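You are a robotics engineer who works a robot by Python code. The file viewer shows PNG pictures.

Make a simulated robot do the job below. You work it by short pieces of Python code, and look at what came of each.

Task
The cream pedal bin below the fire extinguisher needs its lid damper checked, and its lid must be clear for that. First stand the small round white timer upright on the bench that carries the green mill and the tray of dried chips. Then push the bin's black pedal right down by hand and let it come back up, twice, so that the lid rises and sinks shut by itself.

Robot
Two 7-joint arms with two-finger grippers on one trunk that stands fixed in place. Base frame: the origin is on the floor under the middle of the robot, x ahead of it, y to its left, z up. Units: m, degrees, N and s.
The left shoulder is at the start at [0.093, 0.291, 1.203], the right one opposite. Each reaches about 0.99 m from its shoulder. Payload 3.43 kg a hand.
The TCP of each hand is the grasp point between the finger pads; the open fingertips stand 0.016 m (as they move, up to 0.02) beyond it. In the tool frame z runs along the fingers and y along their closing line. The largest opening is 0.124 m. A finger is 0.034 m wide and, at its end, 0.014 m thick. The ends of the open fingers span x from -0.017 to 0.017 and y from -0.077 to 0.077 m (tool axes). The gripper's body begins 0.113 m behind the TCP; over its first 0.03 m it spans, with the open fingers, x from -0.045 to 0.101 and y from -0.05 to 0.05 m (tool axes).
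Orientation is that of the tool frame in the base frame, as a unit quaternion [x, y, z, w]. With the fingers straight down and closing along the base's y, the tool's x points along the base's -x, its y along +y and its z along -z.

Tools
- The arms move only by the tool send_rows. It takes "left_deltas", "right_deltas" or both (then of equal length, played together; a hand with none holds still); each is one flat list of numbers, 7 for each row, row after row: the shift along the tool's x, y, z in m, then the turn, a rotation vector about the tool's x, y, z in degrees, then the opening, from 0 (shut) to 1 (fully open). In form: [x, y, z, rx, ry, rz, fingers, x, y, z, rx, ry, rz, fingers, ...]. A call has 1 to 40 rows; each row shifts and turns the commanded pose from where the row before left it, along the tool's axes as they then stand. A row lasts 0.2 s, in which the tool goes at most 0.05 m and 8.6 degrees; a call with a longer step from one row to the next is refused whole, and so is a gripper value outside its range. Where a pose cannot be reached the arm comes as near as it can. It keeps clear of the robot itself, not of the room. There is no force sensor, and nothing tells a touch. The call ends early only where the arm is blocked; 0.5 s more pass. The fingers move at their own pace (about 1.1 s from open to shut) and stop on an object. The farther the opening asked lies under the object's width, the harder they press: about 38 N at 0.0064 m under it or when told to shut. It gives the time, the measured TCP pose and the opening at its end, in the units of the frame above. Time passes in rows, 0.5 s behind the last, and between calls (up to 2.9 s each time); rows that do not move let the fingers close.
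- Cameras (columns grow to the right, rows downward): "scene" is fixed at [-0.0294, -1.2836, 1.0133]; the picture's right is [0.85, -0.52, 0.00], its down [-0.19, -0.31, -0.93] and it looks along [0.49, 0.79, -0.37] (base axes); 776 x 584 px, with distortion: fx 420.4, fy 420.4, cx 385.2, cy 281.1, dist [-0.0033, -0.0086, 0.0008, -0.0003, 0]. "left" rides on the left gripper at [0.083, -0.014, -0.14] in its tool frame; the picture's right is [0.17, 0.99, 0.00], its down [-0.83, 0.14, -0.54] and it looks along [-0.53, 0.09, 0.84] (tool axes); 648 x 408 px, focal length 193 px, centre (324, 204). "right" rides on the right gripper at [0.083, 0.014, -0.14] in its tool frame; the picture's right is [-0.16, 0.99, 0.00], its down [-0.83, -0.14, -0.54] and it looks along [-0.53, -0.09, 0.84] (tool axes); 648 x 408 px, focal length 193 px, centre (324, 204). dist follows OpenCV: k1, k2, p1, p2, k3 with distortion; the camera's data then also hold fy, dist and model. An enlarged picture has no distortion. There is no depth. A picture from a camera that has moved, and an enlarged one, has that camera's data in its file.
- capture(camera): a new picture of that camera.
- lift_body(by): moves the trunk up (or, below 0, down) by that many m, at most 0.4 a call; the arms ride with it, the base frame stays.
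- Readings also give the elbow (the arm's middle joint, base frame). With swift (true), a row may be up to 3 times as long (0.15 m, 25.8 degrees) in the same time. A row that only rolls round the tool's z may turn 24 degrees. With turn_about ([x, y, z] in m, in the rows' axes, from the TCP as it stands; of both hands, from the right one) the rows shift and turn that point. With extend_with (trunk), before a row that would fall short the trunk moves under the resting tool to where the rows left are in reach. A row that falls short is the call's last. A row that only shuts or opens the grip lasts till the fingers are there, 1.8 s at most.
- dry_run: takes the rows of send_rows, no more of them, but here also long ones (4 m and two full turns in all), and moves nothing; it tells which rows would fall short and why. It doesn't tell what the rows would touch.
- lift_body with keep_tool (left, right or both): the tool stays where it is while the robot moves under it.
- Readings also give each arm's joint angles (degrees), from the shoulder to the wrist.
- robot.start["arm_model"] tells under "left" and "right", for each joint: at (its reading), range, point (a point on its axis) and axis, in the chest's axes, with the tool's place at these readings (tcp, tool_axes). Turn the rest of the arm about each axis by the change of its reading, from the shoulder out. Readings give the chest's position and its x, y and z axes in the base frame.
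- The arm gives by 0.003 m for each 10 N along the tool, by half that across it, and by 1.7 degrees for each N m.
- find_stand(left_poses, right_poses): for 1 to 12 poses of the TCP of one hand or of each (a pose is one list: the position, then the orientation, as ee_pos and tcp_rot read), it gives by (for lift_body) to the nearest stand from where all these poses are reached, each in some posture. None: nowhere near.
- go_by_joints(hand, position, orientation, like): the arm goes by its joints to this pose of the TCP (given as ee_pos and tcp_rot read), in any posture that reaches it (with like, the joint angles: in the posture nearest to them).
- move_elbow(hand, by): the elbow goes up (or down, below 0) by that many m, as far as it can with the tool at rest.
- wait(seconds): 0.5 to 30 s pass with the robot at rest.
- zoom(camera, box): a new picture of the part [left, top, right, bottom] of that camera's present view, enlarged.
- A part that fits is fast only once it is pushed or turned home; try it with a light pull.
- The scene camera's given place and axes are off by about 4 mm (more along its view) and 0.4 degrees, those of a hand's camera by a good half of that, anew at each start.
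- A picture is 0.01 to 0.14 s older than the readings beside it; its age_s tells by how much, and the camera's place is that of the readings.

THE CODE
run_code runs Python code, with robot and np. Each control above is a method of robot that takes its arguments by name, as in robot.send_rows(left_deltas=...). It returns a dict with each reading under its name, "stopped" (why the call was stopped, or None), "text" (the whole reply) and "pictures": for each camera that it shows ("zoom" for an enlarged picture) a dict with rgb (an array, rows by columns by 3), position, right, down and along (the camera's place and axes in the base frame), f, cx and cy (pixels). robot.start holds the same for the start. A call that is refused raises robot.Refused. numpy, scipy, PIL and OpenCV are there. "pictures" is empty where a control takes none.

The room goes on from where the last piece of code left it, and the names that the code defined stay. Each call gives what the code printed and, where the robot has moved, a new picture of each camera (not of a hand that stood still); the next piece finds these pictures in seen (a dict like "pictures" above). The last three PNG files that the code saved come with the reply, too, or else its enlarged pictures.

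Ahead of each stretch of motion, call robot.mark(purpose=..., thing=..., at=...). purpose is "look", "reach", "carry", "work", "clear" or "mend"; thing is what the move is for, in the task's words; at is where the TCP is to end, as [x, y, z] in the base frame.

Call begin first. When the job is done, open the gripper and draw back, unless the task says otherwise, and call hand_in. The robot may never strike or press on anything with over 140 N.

Request:
begin()

```text
The code runs in /workdir/runs/start0.
clock: 0.0
left_ee_pos: [0.4262, -0.0791, 1.17]
left_tcp_rot: [0.0, 1.0, 0.0, -0.001]
left_width: 0.124
left_joint angles: [169.6, -8.1, -93.1, 87.0, -81.4, 46.5, -172.5]
left_elbow: [0.3492, 0.2044, 1.4751]
right_ee_pos: [0.4495, -0.5495, 1.0675]
right_tcp_rot: [-0.001, 1.0, 0.0, 0.0]
right_width: 0.1242
right_joint angles: [22.1, 126.0, 11.7, 110.4, -74.6, 32.1, 122.1]
right_elbow: [0.1648, -0.5981, 1.4262]
trunk travel left (down, up): [-0.357, 0.234]
chest position: [0.0768, -0.0, 1.2157]
chest axes: [[0.8382, 0.0003, -0.5454], [-0.0004, 1.0, 0.0], [0.5454, 0.0002, 0.8382]]
at 0 s; pictures: scene, right, left
```

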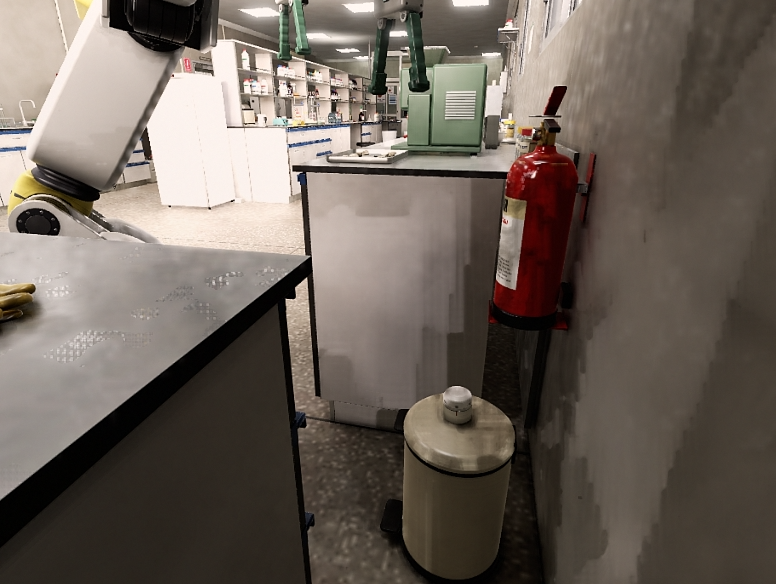

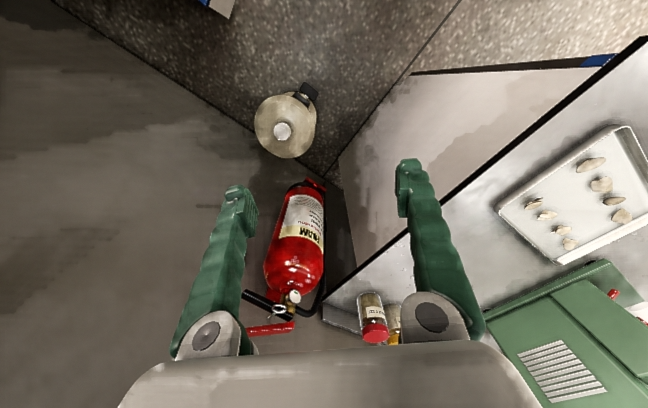

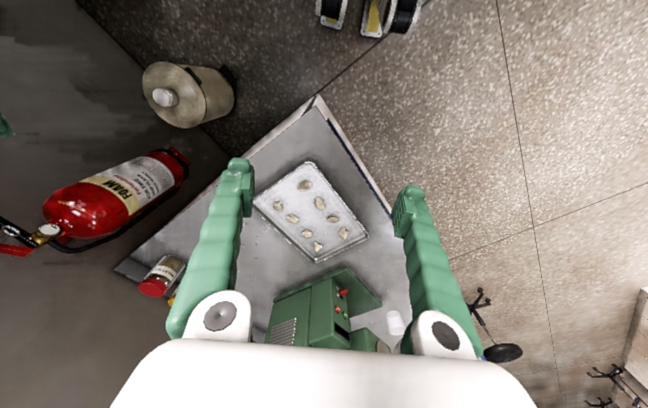

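```python
import json
def show(d,ind=0):
    for k,v in d.items():
        if isinstance(v,dict):
            print(' '*ind+k); show(v,ind+2)
        elif isinstance(v,np.ndarray) and v.size>30: print(' '*ind+k,v.shape)
        else: print(' '*ind+k,v)
show(robot.start)
z1=robot.zoom(camera='scene',box=[360,370,560,584])
z2=robot.zoom(camera='right',box=[235,65,345,170])
z3=robot.zoom(camera='left',box=[130,45,250,140])
```

```text
stopped None
text clock: 0.0
left_ee_pos: [0.4262, -0.0791, 1.17]
left_tcp_rot: [0.0, 1.0, 0.0, -0.001]
left_width: 0.124
left_joint angles: [169.6, -8.1, -93.1, 87.0, -81.4, 46.5, -172.5]
left_elbow: [0.3492, 0.2044, 1.4751]
right_ee_pos: [0.4495, -0.5495, 1.0675]
right_tcp_rot: [-0.001, 1.0, 0.0, 0.0]
right_width: 0.1242
right_joint angles: [22.1, 126.0, 11.7, 110.4, -74.6, 32.1, 122.1]
right_elbow: [0.1648, -0.5981, 1.4262]
trunk travel left (down, up): [-0.357, 0.234]
chest position: [0.0768, -0.0, 1.2157]
chest axes: [[0.8382, 0.0003, -0.5454], [-0.0004, 1.0, 0.0], [0.5454, 0.0002, 0.8382]]
clock 0.0
left_ee_pos [0.4262, -0.0791, 1.17]
left_tcp_rot [0.0, 1.0, 0.0, -0.001]
left_width 0.124
left_joint angles [169.6, -8.1, -93.1, 87.0, -81.4, 46.5, -172.5]
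left_elbow [0.3492, 0.2044, 1.4751]
right_ee_pos [0.4495, -0.5495, 1.0675]
right_tcp_rot [-0.001, 1.0, 0.0, 0.0]
right_width 0.1242
right_joint angles [22.1, 126.0, 11.7, 110.4, -74.6, 32.1, 122.1]
right_elbow [0.1648, -0.5981, 1.4262]
trunk travel left (down, up) [-0.357, 0.234]
chest position [0.0768, -0.0, 1.2157]
chest axes [[0.8382, 0.0003, -0.5454], [-0.0004, 1.0, 0.0], [0.5454, 0.0002, 0.8382]]
pictures
  scene
    position [-0.0294 -1.2836  1.0133]
    right [ 0.8528 -0.5223  0.    ]
    down [-0.1907 -0.3114 -0.931 ]
    along [ 0.4862  0.7939 -0.3651]
    f 420.4
    cx 385.2
    cy 281.1
    fy 420.4
    dist [-0.0033 -0.0086  0.0008 -0.0003  0.    ]
    model radial
    age_s 0.063
    rgb (584, 776, 3)
  right
    position [ 0.3666 -0.5349  1.207 ]
    right [ 0.1653  0.9862 -0.0014]
    down [ 0.8304 -0.1383  0.5397]
    along [ 0.5321 -0.0904 -0.8419]
    f 192.8
    cx 324.0
    cy 204.0
    age_s 0.049
    rgb (408, 648, 3)
  left
    position [ 0.3437 -0.0918  1.3097]
    right [-0.1674  0.9859  0.0023]
    down [0.8306 0.1398 0.539 ]
    along [ 0.5311  0.0922 -0.8423]
    f 192.8
    cx 324.0
    cy 204.0
    age_s 0.048
    rgb (408, 648, 3)
arm_model
  left
    at [169.6, -8.13, -93.15, 87.01, -81.42, 46.47, -172.46]
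    range [[-66.0, 170.0], [-23.0, 147.0], [-147.0, 147.0], [2.0, 144.0], [-84.0, 84.0], [-115.0, 115.0], [-172.0, 172.0]]
    point [[0.02, 0.216, 0.0], [0.02, 0.291, 0.0], [0.0406, 0.2746, 0.1124], [0.0897, 0.2048, 0.3699], [0.1058, -0.0715, 0.3745], [0.1843, -0.0791, 0.3596], [0.2143, -0.0791, 0.3135]]
    axis [[0.0, -1.0, 0.0], [-0.9836, 0.0, 0.1806], [-0.1788, 0.1414, -0.9737], [0.9835, 0.0544, -0.1727], [-0.177, 0.0897, -0.9801], [0.1093, 0.9915, 0.071], [-0.5454, 0.0001, 0.8382]]
    slides [False, False, False, False, False, False, False]
    tcp [0.3179, -0.0791, 0.1542]
    tool_axes [[-0.8382, -0.0009, -0.5454], [-0.0007, 1.0, -0.0006], [0.5454, -0.0001, -0.8382]]
  right
    at [22.11, 125.95, 11.71, 110.42, -74.65, 32.11, 122.13]
    range [[-66.0, 170.0], [-23.0, 147.0], [-147.0, 147.0], [2.0, 144.0], [-84.0, 84.0], [-115.0, 115.0], [-172.0, 172.0]]
    point [[0.02, -0.2161, 0.0], [0.02, -0.291, 0.0], [-0.0055, -0.3844, 0.0628], [-0.0379, -0.5986, 0.226], [0.204, -0.5133, 0.3302], [0.2601, -0.5494, 0.2856], [0.2901, -0.5495, 0.2395]]
    axis [[0.0, -1.0, 0.0], [-0.9265, 0.0, -0.3763], [-0.2209, -0.8095, 0.5439], [-0.4864, 0.5749, 0.658], [0.0878, -0.7171, 0.6914], [0.7095, 0.5322, 0.4618], [0.5455, -0.0001, -0.8381]]
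    slides [False, False, False, False, False, False, False]
    tcp [0.3937, -0.5495, 0.0803]
    tool_axes [[-0.8381, -0.0004, -0.5455], [-0.0003, 1.0, -0.0003], [0.5455, -0.0001, -0.8381]]
at 0 s; pictures: 002_zoom.png, 003_zoom.png, 004_zoom.png
```

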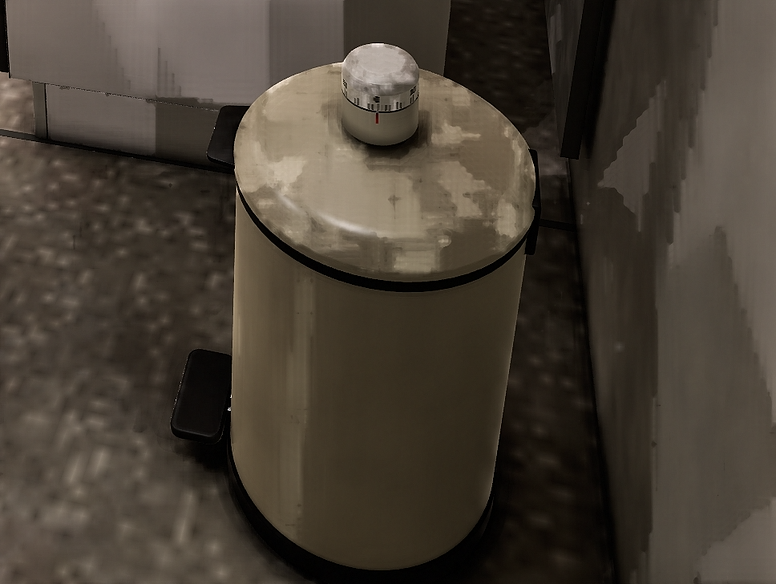

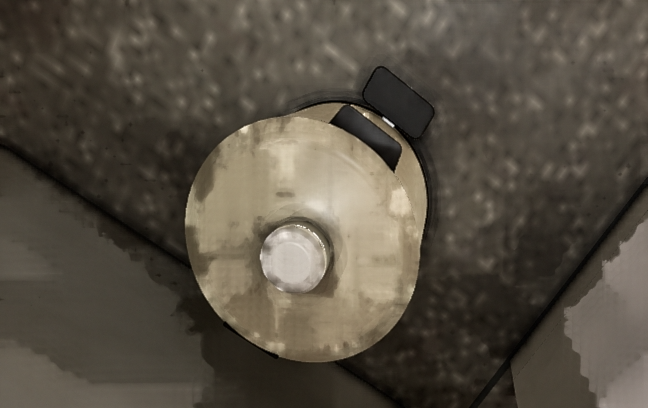

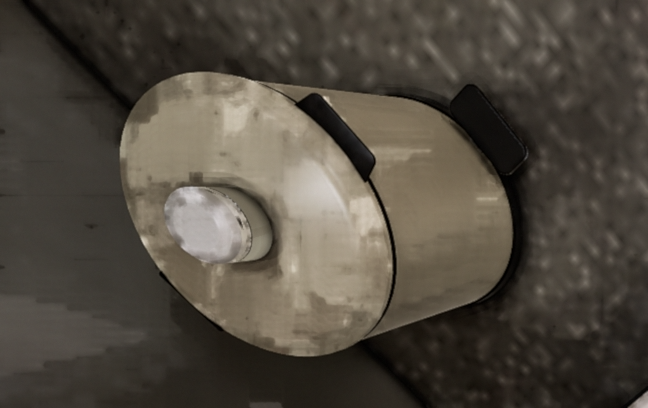

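```python
import cv2
from scipy.spatial.transform import Rotation as Rot
from PIL import Image
np.set_printoptions(precision=4,suppress=True)
def ray(c,u,v):
    fy=c.get('fy',c['f'])
    if c.get('dist') is not None and np.any(c.get('dist')):
        K=np.array([[c['f'],0,c['cx']],[0,fy,c['cy']],[0,0,1.]])
        x,y=cv2.undistortPoints(np.array([[[u,v]]],float),K,np.array(c['dist'],float))[0,0]
    else:
        x=(u-c['cx'])/c['f']; y=(v-c['cy'])/fy
    d=np.array(c['right'])*x+np.array(c['down'])*y+np.array(c['along'])
    return np.array(c['position'],float),d/np.linalg.norm(d)
def tri(*rs):
    A=np.zeros((3,3));b=np.zeros(3)
    for o,d in rs:
        M=np.eye(3)-np.outer(d,d);A+=M;b+=M@o
    p=np.linalg.solve(A,b)
    return p,[round(float(np.linalg.norm(np.cross(p-o,d))),4) for o,d in rs]
def onz(c,u,v,z):
    o,d=ray(c,u,v); return o+d*(z-o[2])/d[2]
def proj(c,p):
    q=np.array(p)-c['position']
    x,y,z=q@c['right'],q@c['down'],q@c['along']
    x/=z;y/=z
    if c.get('dist') is not None and np.any(c.get('dist')):
        k1,k2,p1,p2,k3=c['dist'];r2=x*x+y*y;s=1+k1*r2+k2*r2*r2+k3*r2**3
        x,y=x*s+2*p1*x*y+p2*(r2+2*x*x),y*s+p1*(r2+2*y*y)+2*p2*x*y
    return np.array([c['cx']+c['f']*x,c['cy']+c.get('fy',c['f'])*y])
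Zs,Zr,Zl=[z['pictures']['zoom'] for z in (z1,z2,z3)]
for Z in (Zs,Zr,Zl): print({k:v for k,v in Z.items() if k!='rgb'},Z['rgb'].shape)
print('timer top',tri(ray(Zs,380,64),ray(Zr,291,260),ray(Zl,198,225)))
print('pedal c',tri(ray(Zs,204,392),ray(Zr,399,101),ray(Zl,490,128)))
S0=robot.start['pictures']['scene'];R0=robot.start['pictures']['right'];L0=robot.start['pictures']['left']
z4=robot.zoom(camera='scene',box=[280,50,540,245])
z5=robot.zoom(camera='left',box=[90,80,430,360])
z6=robot.zoom(camera='right',box=[300,20,648,380])
```

```text
{'position': array([-0.0294, -1.2836,  1.0133]), 'right': array([ 0.8528, -0.5223,  0.    ]), 'down': array([-0.1907, -0.3114, -0.931 ]), 'along': array([ 0.4862,  0.7939, -0.3651]), 'f': 1138.4, 'cx': 183.9, 'cy': -240.8, 'age_s': 0.063} (584, 776, 3)
{'position': array([ 0.3666, -0.5349,  1.207 ]), 'right': array([ 0.1653,  0.9862, -0.0014]), 'down': array([ 0.8304, -0.1383,  0.5397]), 'along': array([ 0.5321, -0.0904, -0.8419]), 'f': 749.2, 'cx': 456.1, 'cy': 540.1, 'age_s': 0.049} (408, 648, 3)
{'position': array([ 0.3437, -0.0918,  1.3097]), 'right': array([-0.1674,  0.9859,  0.0023]), 'down': array([0.8306, 0.1398, 0.539 ]), 'along': array([ 0.5311,  0.0922, -0.8423]), 'f': 828.1, 'cx': 899.5, 'cy': 682.9, 'age_s': 0.048} (408, 648, 3)
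timer top (array([ 0.5035, -0.7159,  0.4485]), [0.0021, 0.0055, 0.0049])
pedal c (array([ 0.4029, -0.613 ,  0.0418]), [0.003, 0.0076, 0.0061])
at 0 s; pictures: 005_zoom.png, 006_zoom.png, 007_zoom.png
```

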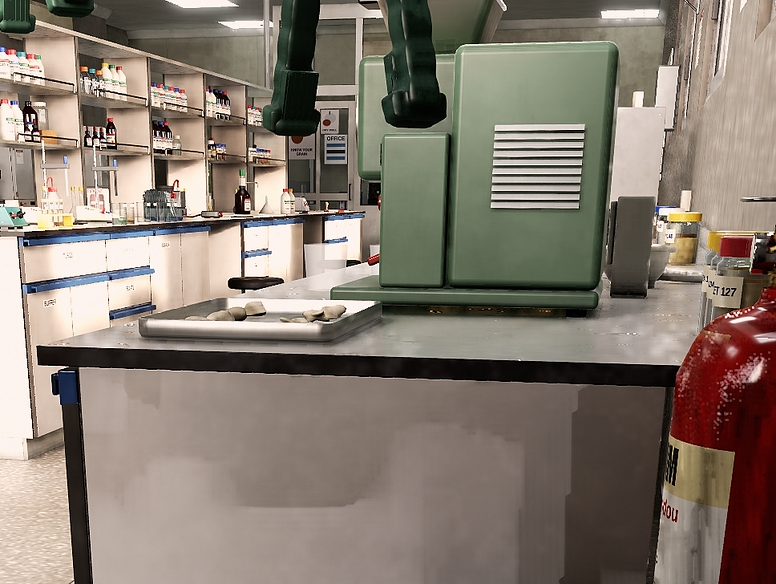

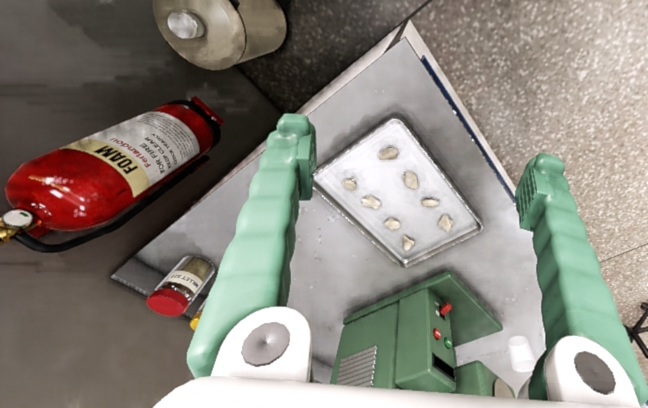

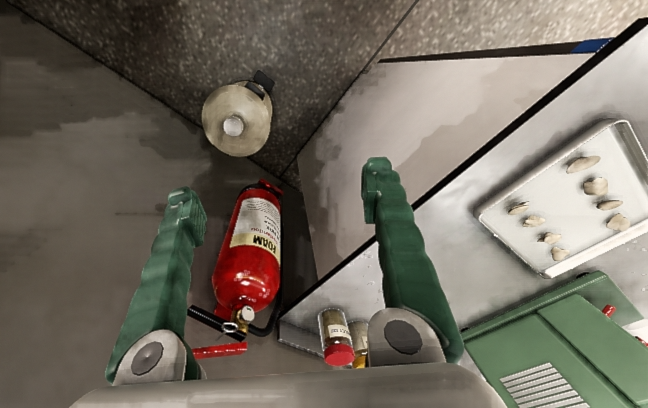

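```python
Z4,Z5,Z6=[z['pictures']['zoom'] for z in (z4,z5,z6)]
print('bench corner',tri(ray(Z4,37,346),ray(Z5,403,40)))
print('tray corner near-right', tri(ray(Z4,332,326),ray(Z5,312,177),ray(Z6,476,215)))
print('tray corner near-left', tri(ray(Z4,139,321),ray(Z5,397,114),ray(Z6,622,119)))
print('tray corner far-right', tri(ray(Z4,381,302),ray(Z5,405,267),ray(Z6,547,279)))
print('bench wall corner', tri(ray(Z5,111,277),ray(Z6,280,317)))
print('gauge', tri(ray(L0,46,231),ray(R0,293,297)))
print('jar lid', tri(ray(Z5,167,302),ray(Z6,338,354),ray(Z4,735,238)))
for z in (0.86,0.88,0.9):
  print(z,'bench edge',onz(Z4,37,346,z),onz(Z4,675,364,z),onz(Z6,280,317,z),onz(Z6,640,19,z),onz(Z5,111,277,z),onz(Z5,403,40,z))
print('wall floor line',onz(R0,70,13,0),onz(R0,250,131,0),onz(R0,328,173,0),onz(S0,541,580,0),onz(S0,522,430,0))
print('near bench',[onz(S0,u,v,0.86) for u,v in[(311,256),(0,234),(0,500)]])
print('robot wheels', [onz(L0,u,v,0.03) for u,v in[(318,25),(340,30),(362,35),(415,35)]])
```

```text
bench corner (array([ 0.3888, -0.1017,  0.8847]), [0.0023, 0.0023])
tray corner near-right (array([ 0.6328, -0.2329,  0.8956]), [0.006, 0.006, 0.0044])
tray corner near-left (array([ 0.4936, -0.0985,  0.9002]), [0.0021, 0.0039, 0.0034])
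tray corner far-right (array([ 0.8263, -0.0388,  0.9004]), [0.004, 0.0033, 0.0052])
bench wall corner (array([ 0.904 , -0.6268,  0.9094]), [0.0249, 0.0249])
gauge (array([ 0.7302, -0.6616,  0.9743]), [0.0004, 0.0004])
jar lid (array([ 0.8983, -0.4882,  0.9809]), [0.0074, 0.0112, 0.0067])
0.86 bench edge [0.4656 0.1237 0.86  ] [ 0.9555 -0.3723  0.86  ] [ 0.9373 -0.6333  0.86  ] [ 0.3887 -0.0984  0.86  ] [ 1.0238 -0.7285  0.86  ] [ 0.3937 -0.1031  0.86  ]
0.88 bench edge [ 0.4011 -0.0599  0.88  ] [ 0.827  -0.4912  0.88  ] [ 0.9044 -0.6276  0.88  ] [ 0.3874 -0.1235  0.88  ] [ 0.9935 -0.7002  0.88  ] [ 0.3915 -0.1026  0.88  ]
0.9 bench edge [ 0.3365 -0.2435  0.9   ] [ 0.6985 -0.6101  0.9   ] [ 0.8715 -0.6219  0.9   ] [ 0.3862 -0.1487  0.9   ] [ 0.9633 -0.6719  0.9   ] [ 0.3893 -0.1021  0.9   ]
wall floor line [-0.0797 -1.6347  0.    ] [ 0.5446 -1.0157  0.    ] [ 0.8891 -0.5969  0.    ] [ 0.6277 -0.9127  0.    ] [ 0.9861 -0.535   0.    ]
near bench [array([ 0.1425, -0.8355,  0.86  ]), array([-0.1952, -0.5076,  0.86  ]), array([-0.1022, -1.0839,  0.86  ])]
robot wheels [array([ 0.1199, -0.1569,  0.03  ]), array([ 0.1198, -0.0457,  0.03  ]), array([0.1198, 0.0679, 0.03  ]), array([0.0749, 0.3319, 0.03  ])]
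at 0 s; pictures: none, as the robot has not moved
```

```python
def zm(cam,box,gain=1.0,gam=1.0,name=None):
    Z=robot.zoom(camera=cam,box=box)['pictures']['zoom']
    if name:
        im=(np.clip((Z['rgb']/255.)**gam*gain,0,1)*255).astype(np.uint8)
        Image.fromarray(im).save(name)
    return Z
Ps=zm('scene',[350,470,470,560],1.6,0.6,'ps.png')
Pr=zm('right',[275,70,345,114],1.4,0.7,'pr.png')
Pl=zm('left',[185,50,265,100],1.4,0.7,'pl.png')
```

```text
at 0 s; pictures: ps.png, pr.png, pl.png
```

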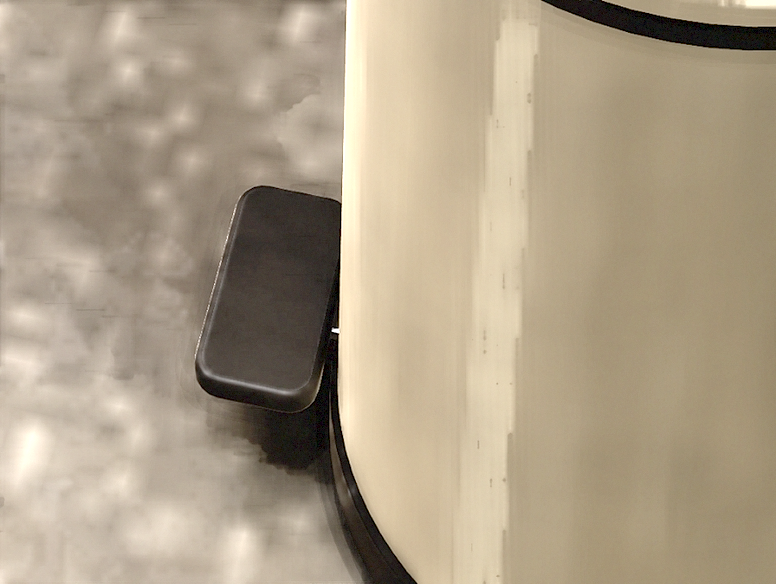

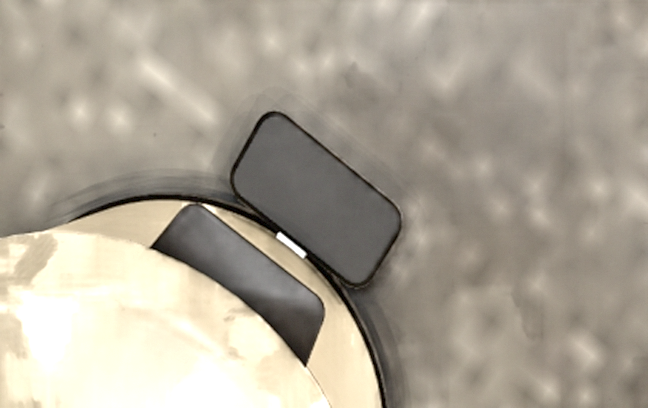

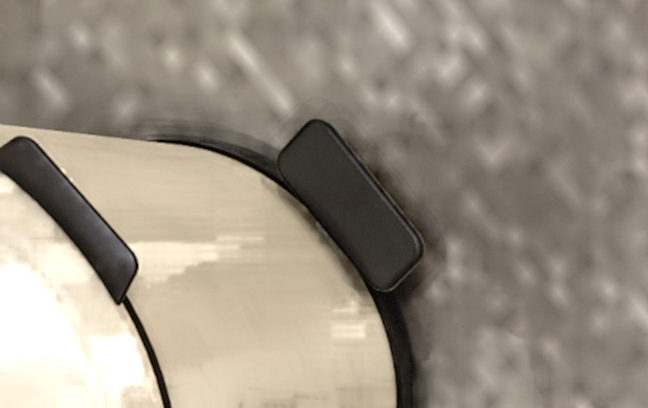

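```python
cs={'fn':[(190,378),(272,105),(315,115)],'ff':[(245,182),(406,211),(426,247)],'bn':[(311,398),(225,187),(273,160)]}
for k,v in cs.items(): print(k,tri(ray(Ps,*v[0]),ray(Pr,*v[1]),ray(Pl,*v[2])))
print('bf',tri(ray(Pr,358,293),ray(Pl,385,295)))
Ts=zm('scene',[410,375,510,450],1.3,0.7,'ts.png')
Tr=zm('right',[245,100,325,150],1.1,0.9,'tr.png')
Tl=zm('left',[130,70,210,120],1.1,0.9,'tl.png')
```

```text
fn (array([ 0.3559, -0.6303,  0.0436]), [0.0024, 0.0059, 0.0049])
ff (array([ 0.4192, -0.5652,  0.0443]), [0.0026, 0.0078, 0.0061])
bn (array([ 0.3887, -0.6628,  0.0442]), [0.0027, 0.0075, 0.0062])
bf (array([ 0.4575, -0.61  , -0.0086]), [0.0022, 0.0022])
at 0 s; pictures: ts.png, tr.png, tl.png
```

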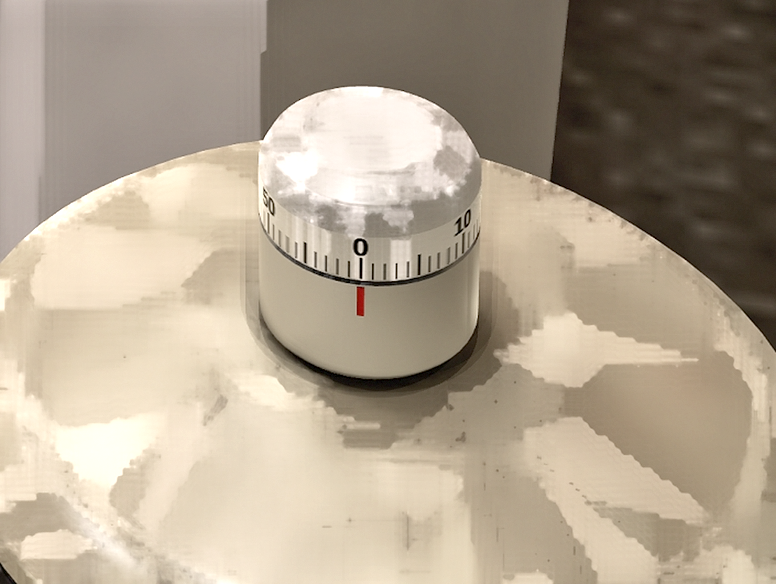

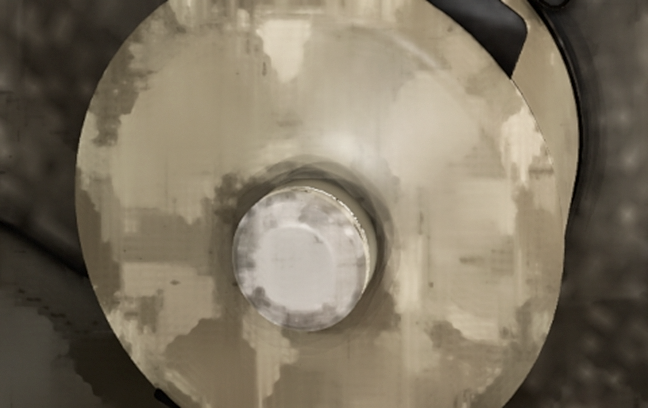

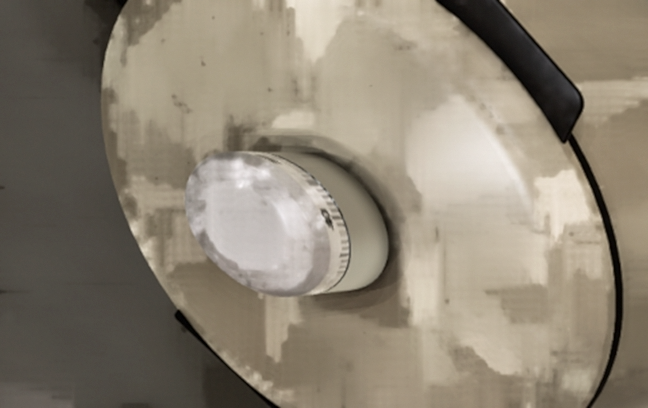

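```python
from scipy.optimize import least_squares
U=np.array([1,1,0])/2**.5; W=np.array([1,-1,0])/2**.5; Zv=np.array([0,0,1.])
def uw(p): return np.array([p@U,p@W,p[2]])
def xyz(u,w,z): return U*u+W*w+Zv*z
top,e=tri(ray(Ts,371,137),ray(Tr,297,262),ray(Tl,243,221)); print('top',top,e,uw(top))
def fitcircle(obs,x0,fixz=None):
    def res(x):
        z=x[2] if fixz is None else fixz
        return np.array([np.linalg.norm(onz(c,u,v,z)[:2]-x[:2])-x[3] for c,pts in obs for u,v in pts])
    r=least_squares(res,x0); return r.x,np.abs(r.fun).max()
print('seam',fitcircle([(Ts,[(261,236),(280,261),(310,276),(360,284),(410,281),(450,264),(478,236)]),(Tl,[(350,255),(345,225),(330,196),(345,280)])],[.5,-.716,.42,.03]))
o,d1=ray(Ts,259,230);_,d2=ray(Ts,481,230); print('dia',np.linalg.norm(top-[0,0,.03]-o)*np.arccos(d1@d2))
print('lid rim',fitcircle([(Zr,[(186,215),(200,163),(250,122),(419,262),(395,328),(325,362),(215,315)]),(Zl,[(120,150),(145,92),(200,72),(392,270),(370,330),(300,356),(200,315)]),(Zs,[(234,160),(260,94),(300,72),(460,88),(520,140),(535,190),(480,262),(400,282),(300,257)])],[.5,-.72,.37,.11]))
print('tab',tri(ray(Zs,222,105),ray(Pr,328,305),ray(Pl,140,263)))
def ori(az,tilt,roll=0):
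    # fingers lean from straight down toward azimuth az by tilt; camera on the near side
    R=Rot.from_euler('z',az,degrees=True)*Rot.from_euler('y',-tilt,degrees=True)*Rot.from_quat([0,1,0,0])*Rot.from_euler('z',roll,degrees=True)
    return R
print(ori(-45,30).as_matrix())
def pose(p,R): return [float(x) for x in list(p)+list(R.as_quat())]
for t in (0,15,30,45):
    g=pose([0.503,-0.716,0.415],ori(-45,t)); pl=pose([0.75,-0.30,0.912],ori(-5,t)); pl2=pose([0.75,-0.30,0.98],ori(-5,t))
    print(t,'g',robot.find_stand(right_poses=[g])['text'],'| g+pl',robot.find_stand(right_poses=[g,pl,pl2])['text'])
for t in (15,20,25,30,35,45):
    pp=pose([0.395,-0.606,0.03],ori(-45,t))
    print(t,'ped',robot.find_stand(right_poses=[pp])['text'],'| all',robot.find_stand(right_poses=[pp,pose([0.503,-0.716,0.415],ori(-45,30)),pose([0.75,-0.30,0.912],ori(-5,30)),pose([0.75,-0.30,0.98],ori(-5,30))])['text'])
```

```text
top [ 0.5034 -0.7156  0.4514] [0.0021, 0.0046, 0.0043] [-0.1501  0.862   0.4514]
seam (array([ 0.5055, -0.7117,  0.4257,  0.0329]), np.float64(0.0013874391854742374))
dia 0.0622259111201509
lid rim (array([ 0.5096, -0.7202,  0.3556,  0.1269]), np.float64(0.008638977649119861))
tab (array([ 0.4328, -0.5952,  0.3559]), [0.0023, 0.006, 0.0049])
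[[-0.6124  0.7071  0.3536]
 [ 0.6124  0.7071 -0.3536]
 [-0.5    -0.     -0.866 ]]
0 g by: -0.3 | g+pl by: None
15 g by: -0.3 | g+pl by: -0.1
30 g by: -0.2 | g+pl by: -0.2
45 g by: -0.2 | g+pl by: -0.2
15 ped by: -0.3 | all by: None
20 ped by: -0.3 | all by: None
25 ped by: -0.3 | all by: None
30 ped by: -0.3 | all by: None
35 ped by: None | all by: None
45 ped by: None | all by: None
at 0 s; pictures: scene
```

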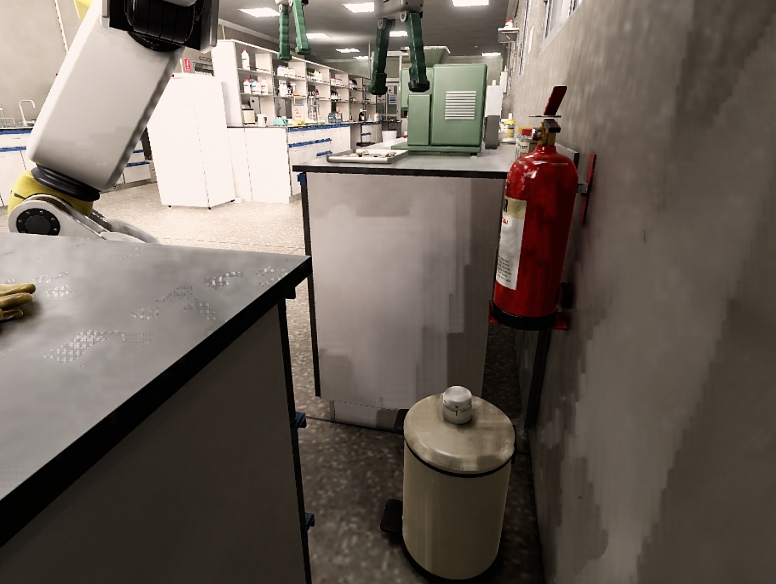

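```python
AM=robot.start['arm_model']
def fk(hand,q,chest_p,chest_R):
    m=AM[hand]; T=np.eye(4); pts=[]
    for i in range(7):
        a=np.array(m['axis'][i]);a=a/np.linalg.norm(a);p=np.array(m['point'][i])
        pts.append((T@np.r_[p,1])[:3])
        Ri=Rot.from_rotvec(a*np.radians(q[i]-m['at'][i])).as_matrix()
        Ti=np.eye(4);Ti[:3,:3]=Ri;Ti[:3,3]=p-Ri@p; T=T@Ti
    tcp=(T@np.r_[m['tcp'],1])[:3]; Rt=T[:3,:3]@np.array(m['tool_axes']).T
    return chest_p+chest_R@tcp, chest_R@Rt, np.array([chest_p+chest_R@p for p in pts])
def chest(r): return np.array(r['chest position']),np.array(r['chest axes']).T
cp,cR=chest(robot.start)
for h in('left','right'):
    p,R,pts=fk(h,robot.start[h+'_joint angles'],cp,cR);print(p,Rot.from_matrix(R).as_quat());print(pts)
def getpose(r,h): return np.array(r[h+'_ee_pos'],float),Rot.from_quat(r[h+'_tcp_rot'])
def to_rows(p0,R0_,poses):
    rows=[];p=np.array(p0,float);R=R0_
    for (p1,R1,g) in poses:
        d=R.inv().apply(np.array(p1)-p); rv=(R.inv()*R1).as_rotvec(degrees=True)
        rows+= [float(x) for x in (*d,*rv,g)]; p=np.array(p1,float);R=R1
    return rows
pL,RL=getpose(robot.start,'left');pR,RR=getpose(robot.start,'right')
print(robot.dry_run(left_deltas=to_rows(pL,RL,[([0.38,0.27,1.17],RL,1)]))['text'])
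r=robot.dry_run(right_deltas=to_rows(pR,RR,[([0.45,-0.66,0.72],ori(-45,30),1),([0.503,-0.716,0.415],ori(-45,30),1)]));print(r['text']);print(r.keys())
```

```text
[ 0.4272 -0.0792  1.1719] [-0.0001  1.     -0.0007 -0.0003]
[[ 0.0935  0.216   1.2048]
 [ 0.0934  0.291   1.2048]
 [ 0.172   0.2747  1.2878]
 [ 0.3537  0.2051  1.4769]
 [ 0.3697 -0.0712  1.4723]
 [ 0.4274 -0.0789  1.417 ]
 [ 0.4274 -0.079   1.362 ]]
[ 0.4511 -0.5494  1.0685] [-0.0008  1.     -0.0004  0.0004]
[[ 0.0937 -0.2161  1.2048]
 [ 0.0937 -0.291   1.2048]
 [ 0.1066 -0.3843  1.2714]
 [ 0.1686 -0.5984  1.426 ]
 [ 0.4282 -0.5131  1.3814]
 [ 0.4509 -0.5492  1.3134]
 [ 0.451  -0.5493  1.2584]]
left hand would fall short: row 1 (row 1: joint 1, 5, 7 at its end (1 is at the shoulder); short by 0.128 m and 0.0 degrees; the last pose is in reach with the trunk moved by -0.05 m; with extend_with the robot looks for a place from which the rows are in reach)
every row is in reach
dict_keys(['stopped', 'text', 'every row is in reach', 'pictures'])
at 0 s; pictures: scene
```

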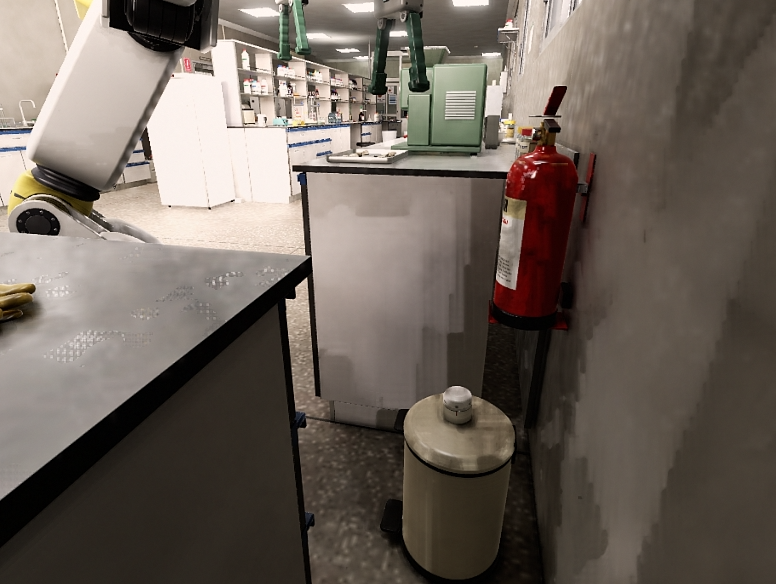

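```python
for tgt in ([0.33,0.22,1.12],[0.30,0.25,1.05],[0.35,0.2,1.0],[0.3,0.15,1.1]):
  for az in (-60,-30,0,30,60):
    for t in (0,25):
        r=robot.dry_run(left_deltas=to_rows(pL,RL,[(tgt,ori(az,t),1)]))
        print(tgt,az,t,r['text'][:120])
N1=zm('right',[150,0,300,94],1.3,0.7,'n1.png')
N2=zm('scene',[470,70,640,350],1.2,0.8,'n2.png')
N3=zm('left',[280,0,460,113],1.2,0.8,'n3.png')
```

```text
[0.33, 0.22, 1.12] -60 0 left hand would fall short: row 1 (row 1: joint 1, 7 at its end (1 is at the shoulder); short by 0.295 m and 56.0 degree
[0.33, 0.22, 1.12] -60 25 left hand would fall short: row 1 (row 1: joint 1, 7 at its end (1 is at the shoulder); short by 0.218 m and 44.0 degree
[0.33, 0.22, 1.12] -30 0 left hand would fall short: row 1 (row 1: joint 1, 7 at its end (1 is at the shoulder); short by 0.159 m and 15.0 degree
[0.33, 0.22, 1.12] -30 25 left hand would fall short: row 1 (row 1: joint 1, 4 at its end (1 is at the shoulder); short by 0.102 m and 12.0 degree
[0.33, 0.22, 1.12] 0 0 every row is in reach
[0.33, 0.22, 1.12] 0 25 left hand would fall short: row 1 (row 1: the arm would meet the robot's body; short by 0.108 m and 8.0 degrees; the las
[0.33, 0.22, 1.12] 30 0 every row is in reach
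[0.33, 0.22, 1.12] 30 25 left hand would fall short: row 1 (row 1: joint 1, 5 at its end (1 is at the shoulder); short by 0.137 m and 17.0 degree
[0.33, 0.22, 1.12] 60 0 every row is in reach
[0.33, 0.22, 1.12] 60 25 left hand would fall short: row 1 (row 1: joint 1, 5 at its end (1 is at the shoulder); short by 0.199 m and 40.0 degree
[0.3, 0.25, 1.05] -60 0 left hand would fall short: row 1 (row 1: joint 1, 7 at its end (1 is at the shoulder); short by 0.29 m and 47.0 degrees
[0.3, 0.25, 1.05] -60 25 left hand would fall short: row 1 (row 1: joint 1, 7 at its end (1 is at the shoulder); short by 0.201 m and 35.0 degree
[0.3, 0.25, 1.05] -30 0 left hand would fall short: row 1 (row 1: joint 1, 4, 7 at its end (1 is at the shoulder); short by 0.093 m and 8.0 degr
[0.3, 0.25, 1.05] -30 25 left hand would fall short: row 1 (row 1: joint 1, 4 at its end (1 is at the shoulder); short by 0.163 m and 17.0 degree
[0.3, 0.25, 1.05] 0 0 left hand would fall short: row 1 (row 1: joint 1, 4 at its end (1 is at the shoulder); short by 0.093 m and 0.0 degrees
[0.3, 0.25, 1.05] 0 25 left hand would fall short: row 1 (row 1: joint 1, 4 at its end (1 is at the shoulder); short by 0.153 m and 10.0 degree
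[0.3, 0.25, 1.05] 30 0 left hand would fall short: row 1 (row 1: joint 1, 4 at its end (1 is at the shoulder); short by 0.093 m and 8.0 degrees
[0.3, 0.25, 1.05] 30 25 left hand would fall short: row 1 (row 1: joint 1, 4 at its end (1 is at the shoulder); short by 0.135 m and 14.0 degree
[0.3, 0.25, 1.05] 60 0 left hand would fall short: row 1 (row 1: joint 1, 4 at its end (1 is at the shoulder); short by 0.094 m and 16.0 degree
[0.3, 0.25, 1.05] 60 25 left hand would fall short: row 1 (row 1: joint 1, 4 at its end (1 is at the shoulder); short by 0.104 m and 18.0 degree
[0.35, 0.2, 1.0] -60 0 left hand would fall short: row 1 (row 1: joint 1, 7 at its end (1 is at the shoulder); short by 0.275 m and 50.0 degree
[0.35, 0.2, 1.0] -60 25 left hand would fall short: row 1 (row 1: joint 1, 7 at its end (1 is at the shoulder); short by 0.197 m and 38.0 degree
[0.35, 0.2, 1.0] -30 0 left hand would fall short: row 1 (row 1: joint 1, 7 at its end (1 is at the shoulder); short by 0.102 m and 10.0 degree
[0.35, 0.2, 1.0] -30 25 left hand would fall short: row 1 (row 1: joint 1, 4 at its end (1 is at the shoulder); short by 0.124 m and 14.0 degree
[0.35, 0.2, 1.0] 0 0 left hand would fall short: row 1 (row 1: joint 1, 4 at its end (1 is at the shoulder); short by 0.03 m and 0.0 degrees;
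[0.35, 0.2, 1.0] 0 25 left hand would fall short: row 1 (row 1: joint 1, 4 at its end (1 is at the shoulder); short by 0.113 m and 8.0 degrees
[0.35, 0.2, 1.0] 30 0 left hand would fall short: row 1 (row 1: joint 1, 4 at its end (1 is at the shoulder); short by 0.03 m and 3.0 degrees;
[0.35, 0.2, 1.0] 30 25 left hand would fall short: row 1 (row 1: joint 4 at its end (1 is at the shoulder); short by 0.088 m and 11.0 degrees; 
[0.35, 0.2, 1.0] 60 0 left hand would fall short: row 1 (row 1: joint 4 at its end (1 is at the shoulder); short by 0.033 m and 6.0 degrees; t
[0.35, 0.2, 1.0] 60 25 left hand would fall short: row 1 (row 1: joint 1, 4 at its end (1 is at the shoulder); short by 0.032 m and 6.0 degrees
[0.3, 0.15, 1.1] -60 0 left hand would fall short: row 1 (row 1: joint 1, 7 at its end (1 is at the shoulder); short by 0.241 m and 53.0 degree
[0.3, 0.15, 1.1] -60 25 left hand would fall short: row 1 (row 1: joint 1, 7 at its end (1 is at the shoulder); short by 0.139 m and 33.0 degree
[0.3, 0.15, 1.1] -30 0 left hand would fall short: row 1 (row 1: the arm would meet the robot's body; short by 0.03 m and 3.0 degrees; no clear
[0.3, 0.15, 1.1] -30 25 left hand would fall short: row 1 (row 1: the arm would meet the robot's body; short by 0.115 m and 16.0 degrees; the la
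[0.3, 0.15, 1.1] 0 0 left hand would fall short: row 1 (row 1: the arm would meet the robot's body; short by 0.038 m and 0.0 degrees; the las
[0.3, 0.15, 1.1] 0 25 left hand would fall short: row 1 (row 1: the arm would meet the robot's body; short by 0.12 m and 11.0 degrees; no clea
[0.3, 0.15, 1.1] 30 0 left hand would fall short: row 1 (row 1: joint 4 at its end (1 is at the shoulder); short by 0.01 m and 1.0 degrees; th
[0.3, 0.15, 1.1] 30 25 left hand would fall short: row 1 (row 1: the arm would meet the robot's body; short by 0.097 m and 14.0 degrees; no cle
[0.3, 0.15, 1.1] 60 0 left hand would fall short: row 1 (row 1: joint 1, 4 at its end (1 is at the shoulder); short by 0.008 m and 2.0 degrees
[0.3, 0.15, 1.1] 60 25 left hand would fall short: row 1 (row 1: the arm would meet the robot's body; short by 0.148 m and 35.0 degrees; the la
at 0 s; pictures: scene, n1.png, n2.png, n3.png
```

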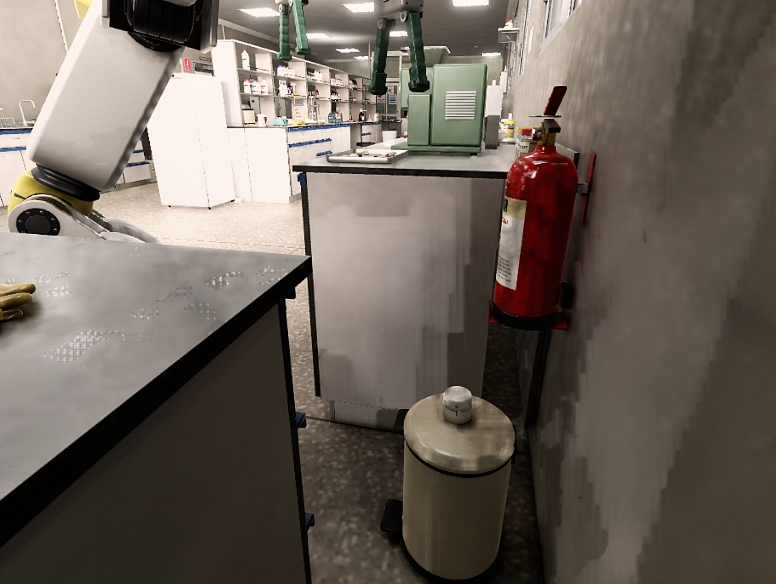

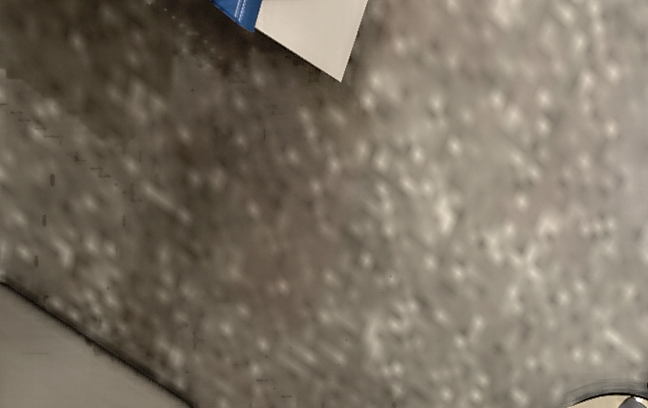

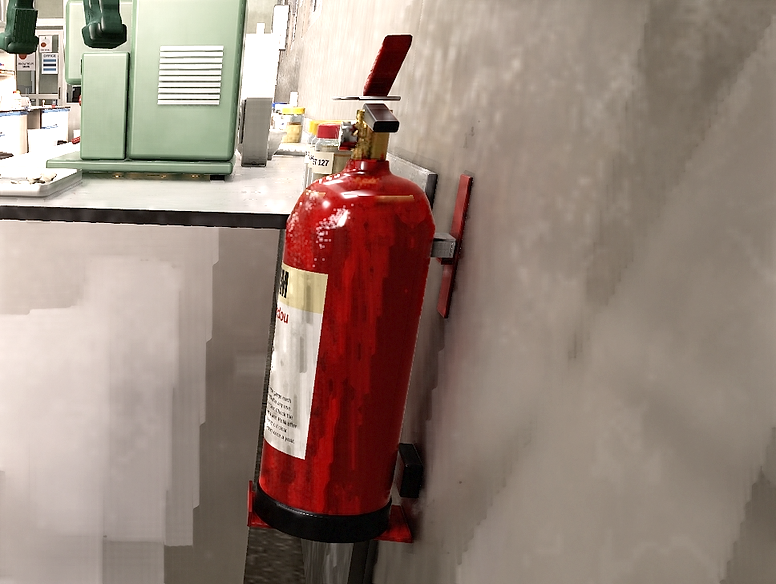

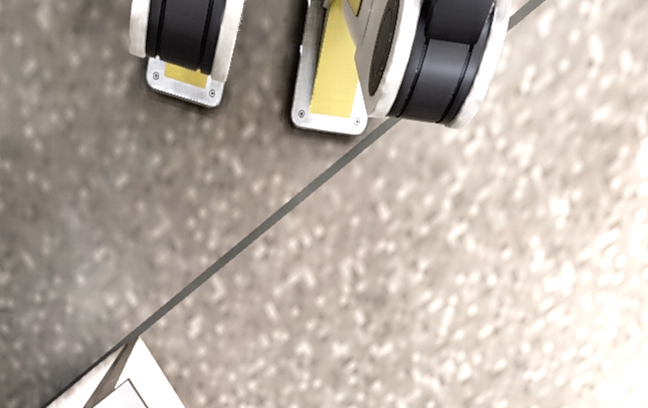

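```python
from scipy.spatial.transform import Slerp
from scipy.interpolate import PchipInterpolator, CubicSpline
def path(wps,n=None,vmax=0.04,wmax=7.0,ease=True):
    """wps: list of (p,R,g), first = present pose. Returns smooth list of poses."""
    P=np.array([w[0] for w in wps],float); Rs=Rot.concatenate([w[1] for w in wps]); G=np.array([w[2] for w in wps],float)
    seg=[max(np.linalg.norm(P[i+1]-P[i])/vmax,np.degrees((Rs[i].inv()*Rs[i+1]).magnitude())/wmax,1e-3) for i in range(len(P)-1)]
    s=np.r_[0,np.cumsum(seg)]
    f=PchipInterpolator(s,P) if len(P)>2 else (lambda t:P[0]+(P[1]-P[0])*t/s[-1])
    sl=Slerp(s,Rs)
    fixed=n is not None
    if n is None: n=max(2,int(np.ceil(s[-1]))+(2 if ease else 0))
    while True:
        v=np.ones(n)
        if ease and n>=5: v[0]=v[-1]=0.35; v[1]=v[-2]=0.75
        t=np.cumsum(v)/v.sum()*s[-1]; t[-1]=s[-1]
        out=[(np.array(f(x)),sl(min(x,s[-1])),float(np.interp(x,s,G))) for x in t]
        pp=[wps[0]]+out
        ok=all(np.linalg.norm(pp[i+1][0]-pp[i][0])<0.0485 and np.degrees((pp[i][1].inv()*pp[i+1][1]).magnitude())<8.3 for i in range(n))
        if ok or fixed: return out
        n+=1
print('near bench base corner',uw(onz(N1,342,81,0.1)),uw(onz(N1,342,81,0.0)))
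print('near bench top corner',[uw(onz(S0,311,256,z)) for z in (0.85,0.885)])
print('ext neck',uw(tri(ray(N2,372,140),ray(R0,287,303),ray(L0,30,238))[0]))
print('toes',onz(N3,185,100,0.02),onz(N3,330,133,0.02))
print('knee fronts',[(z,onz(N3,185,68,z),onz(N3,425,122,z)) for z in (0.3,0.4,0.5)])
print('cabinet corner',[(z,onz(N3,137,337,z)) for z in (0.0,0.1)])
TIM=np.array([0.504,-0.714,0.416]); Rg=ori(-45,30); zg=Rg.apply([0,0,1])
pre=TIM-0.15*zg
rp=path([(pR,RR,1.0),(pre+[0,0,0.15],Rg,0.8)])
for tgt,az in (([0.38,0.22,1.10],30),([0.36,0.22,1.12],30),([0.40,0.25,1.05],40)):
    lp=path([(pL,RL,1.0),(np.array(tgt),ori(az,0),1.0)],n=len(rp))
    print(len(rp),tgt,robot.dry_run(left_deltas=to_rows(pL,RL,lp),right_deltas=to_rows(pR,RR,rp))['text'])
```

```text
near bench base corner [-0.5736  0.6925  0.1   ] [-0.6146  0.6974  0.    ]
near bench top corner [array([-0.4614,  0.6788,  0.85  ]), array([-0.5615,  0.7234,  0.885 ])]
ext neck [0.0431 1.0017 0.982 ]
toes [ 0.1172 -0.0897  0.02  ] [0.1171 0.1199 0.02  ]
knee fronts [(0.3, array([ 0.1411, -0.0949,  0.3   ]), array([0.1397, 0.1746, 0.3   ])), (0.4, array([ 0.1612, -0.0946,  0.4   ]), array([0.1599, 0.1483, 0.4   ])), (0.5, array([ 0.1813, -0.0943,  0.5   ]), array([0.1801, 0.1219, 0.5   ]))]
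cabinet corner [(0.0, array([ 0.4128, -0.1126,  0.    ])), (0.1, array([ 0.4075, -0.111 ,  0.1   ]))]
12 [0.38, 0.22, 1.1] every row is in reach
12 [0.36, 0.22, 1.12] every row is in reach
12 [0.4, 0.25, 1.05] every row is in reach
at 0 s; pictures: scene
```

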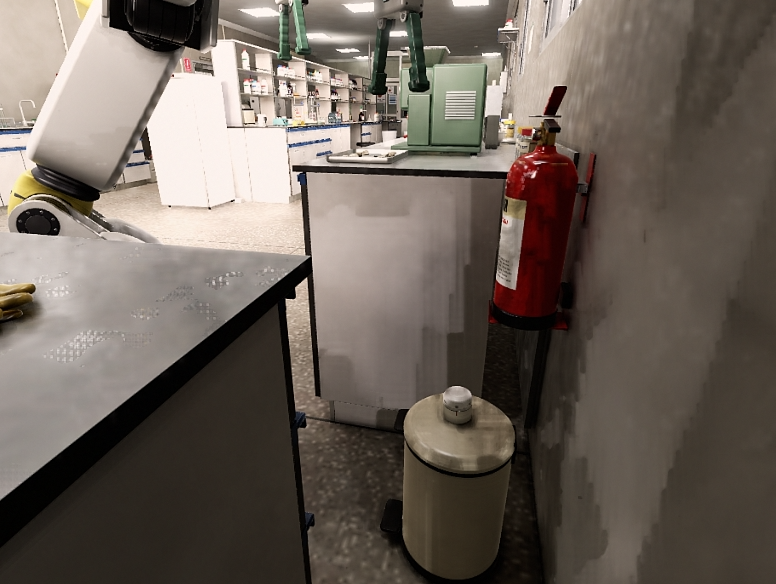

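```python
cmd={'left':(pL,RL,1.0),'right':(pR,RR,1.0)}
def brief(r):
    for k in ('clock','left_ee_pos','left_joint angles','left_elbow','right_ee_pos','right_tcp_rot','right_width','right_joint angles','right_elbow','trunk travel left (down, up)','chest position','chest axes','stopped'):
        if k in r: print(k,r[k])
robot.mark(purpose='reach',thing='small round white timer',at=[float(x) for x in TIM])
lp=path([(pL,RL,1.0),(np.array([0.40,0.25,1.05]),ori(40,0),1.0)],n=len(rp))
r=robot.send_rows(left_deltas=to_rows(pL,RL,lp),right_deltas=to_rows(pR,RR,rp))
print(r['text'])
```

```text
clock: 3.2
left_ee_pos: [0.3996, 0.2486, 1.049]
left_tcp_rot: [-0.343, 0.939, -0.002, 0.0]
left_width: 0.124
left_joint angles: [161.4, 42.8, -100.9, 138.5, -78.8, 30.2, -133.8]
left_elbow: [0.3338, 0.5278, 1.3928]
right_ee_pos: [0.451, -0.6633, 0.6943]
right_tcp_rot: [0.369, 0.893, -0.099, 0.239]
right_width: 0.099
right_joint angles: [-39.0, 107.4, 15.4, 105.8, -21.1, -35.8, 155.6]
right_elbow: [0.216, -0.6572, 1.2174]
left joints allow a turn about the tool's z of: [30.0, -300.0]
right joints allow a turn about the tool's z of: [20.0, -360.0]
trunk travel left (down, up): [-0.357, 0.234]
chest position: [0.0751, 0.0003, 1.2188]
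chest axes: [[0.8406, 0.0002, -0.5416], [-0.0001, 1.0, 0.0003], [0.5416, -0.0002, 0.8406]]
at 3 s; pictures: scene, right, left
```

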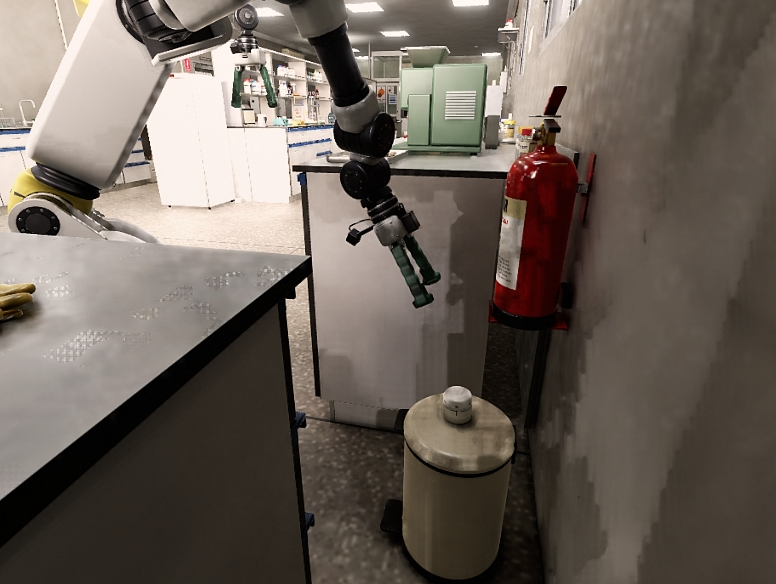

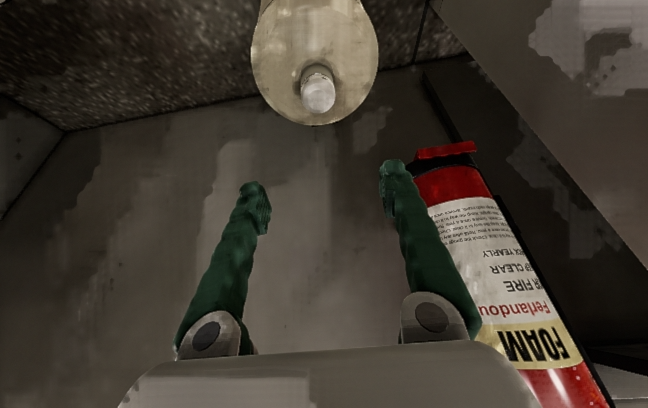

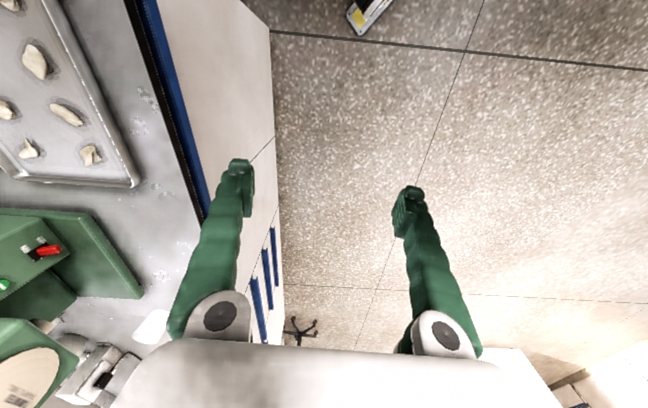

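```python
V1={k:dict(v) for k,v in seen.items()}; r1=r
A1=zm('right',[270,45,366,125])
B1=zm('scene',[340,190,500,320])
r=robot.lift_body(by=-0.15); print(r['text'])
```

```text
clock: 5.6
left_ee_pos: [0.4026, 0.2496, 0.8957]
left_tcp_rot: [-0.344, 0.939, 0.002, -0.003]
left_width: 0.124
left_joint angles: [161.7, 43.8, -90.2, 144.1, -83.6, 31.5, -127.8]
left_elbow: [0.376, 0.5362, 1.2162]
right_ee_pos: [0.4518, -0.6608, 0.546]
right_tcp_rot: [0.371, 0.892, -0.101, 0.238]
right_width: 0.099
right_joint angles: [-33.8, 98.6, 20.8, 108.9, -22.2, -39.1, 147.6]
right_elbow: [0.1951, -0.6708, 1.0499]
trunk travel left (down, up): [-0.212, 0.379]
chest position: [0.1082, 0.001, 1.074]
chest axes: [[0.7677, -0.0001, -0.6409], [0.0, 1.0, -0.0001], [0.6409, 0.0001, 0.7677]]
at 6 s; pictures: scene, right, left, 088_zoom.png, 089_zoom.png
```

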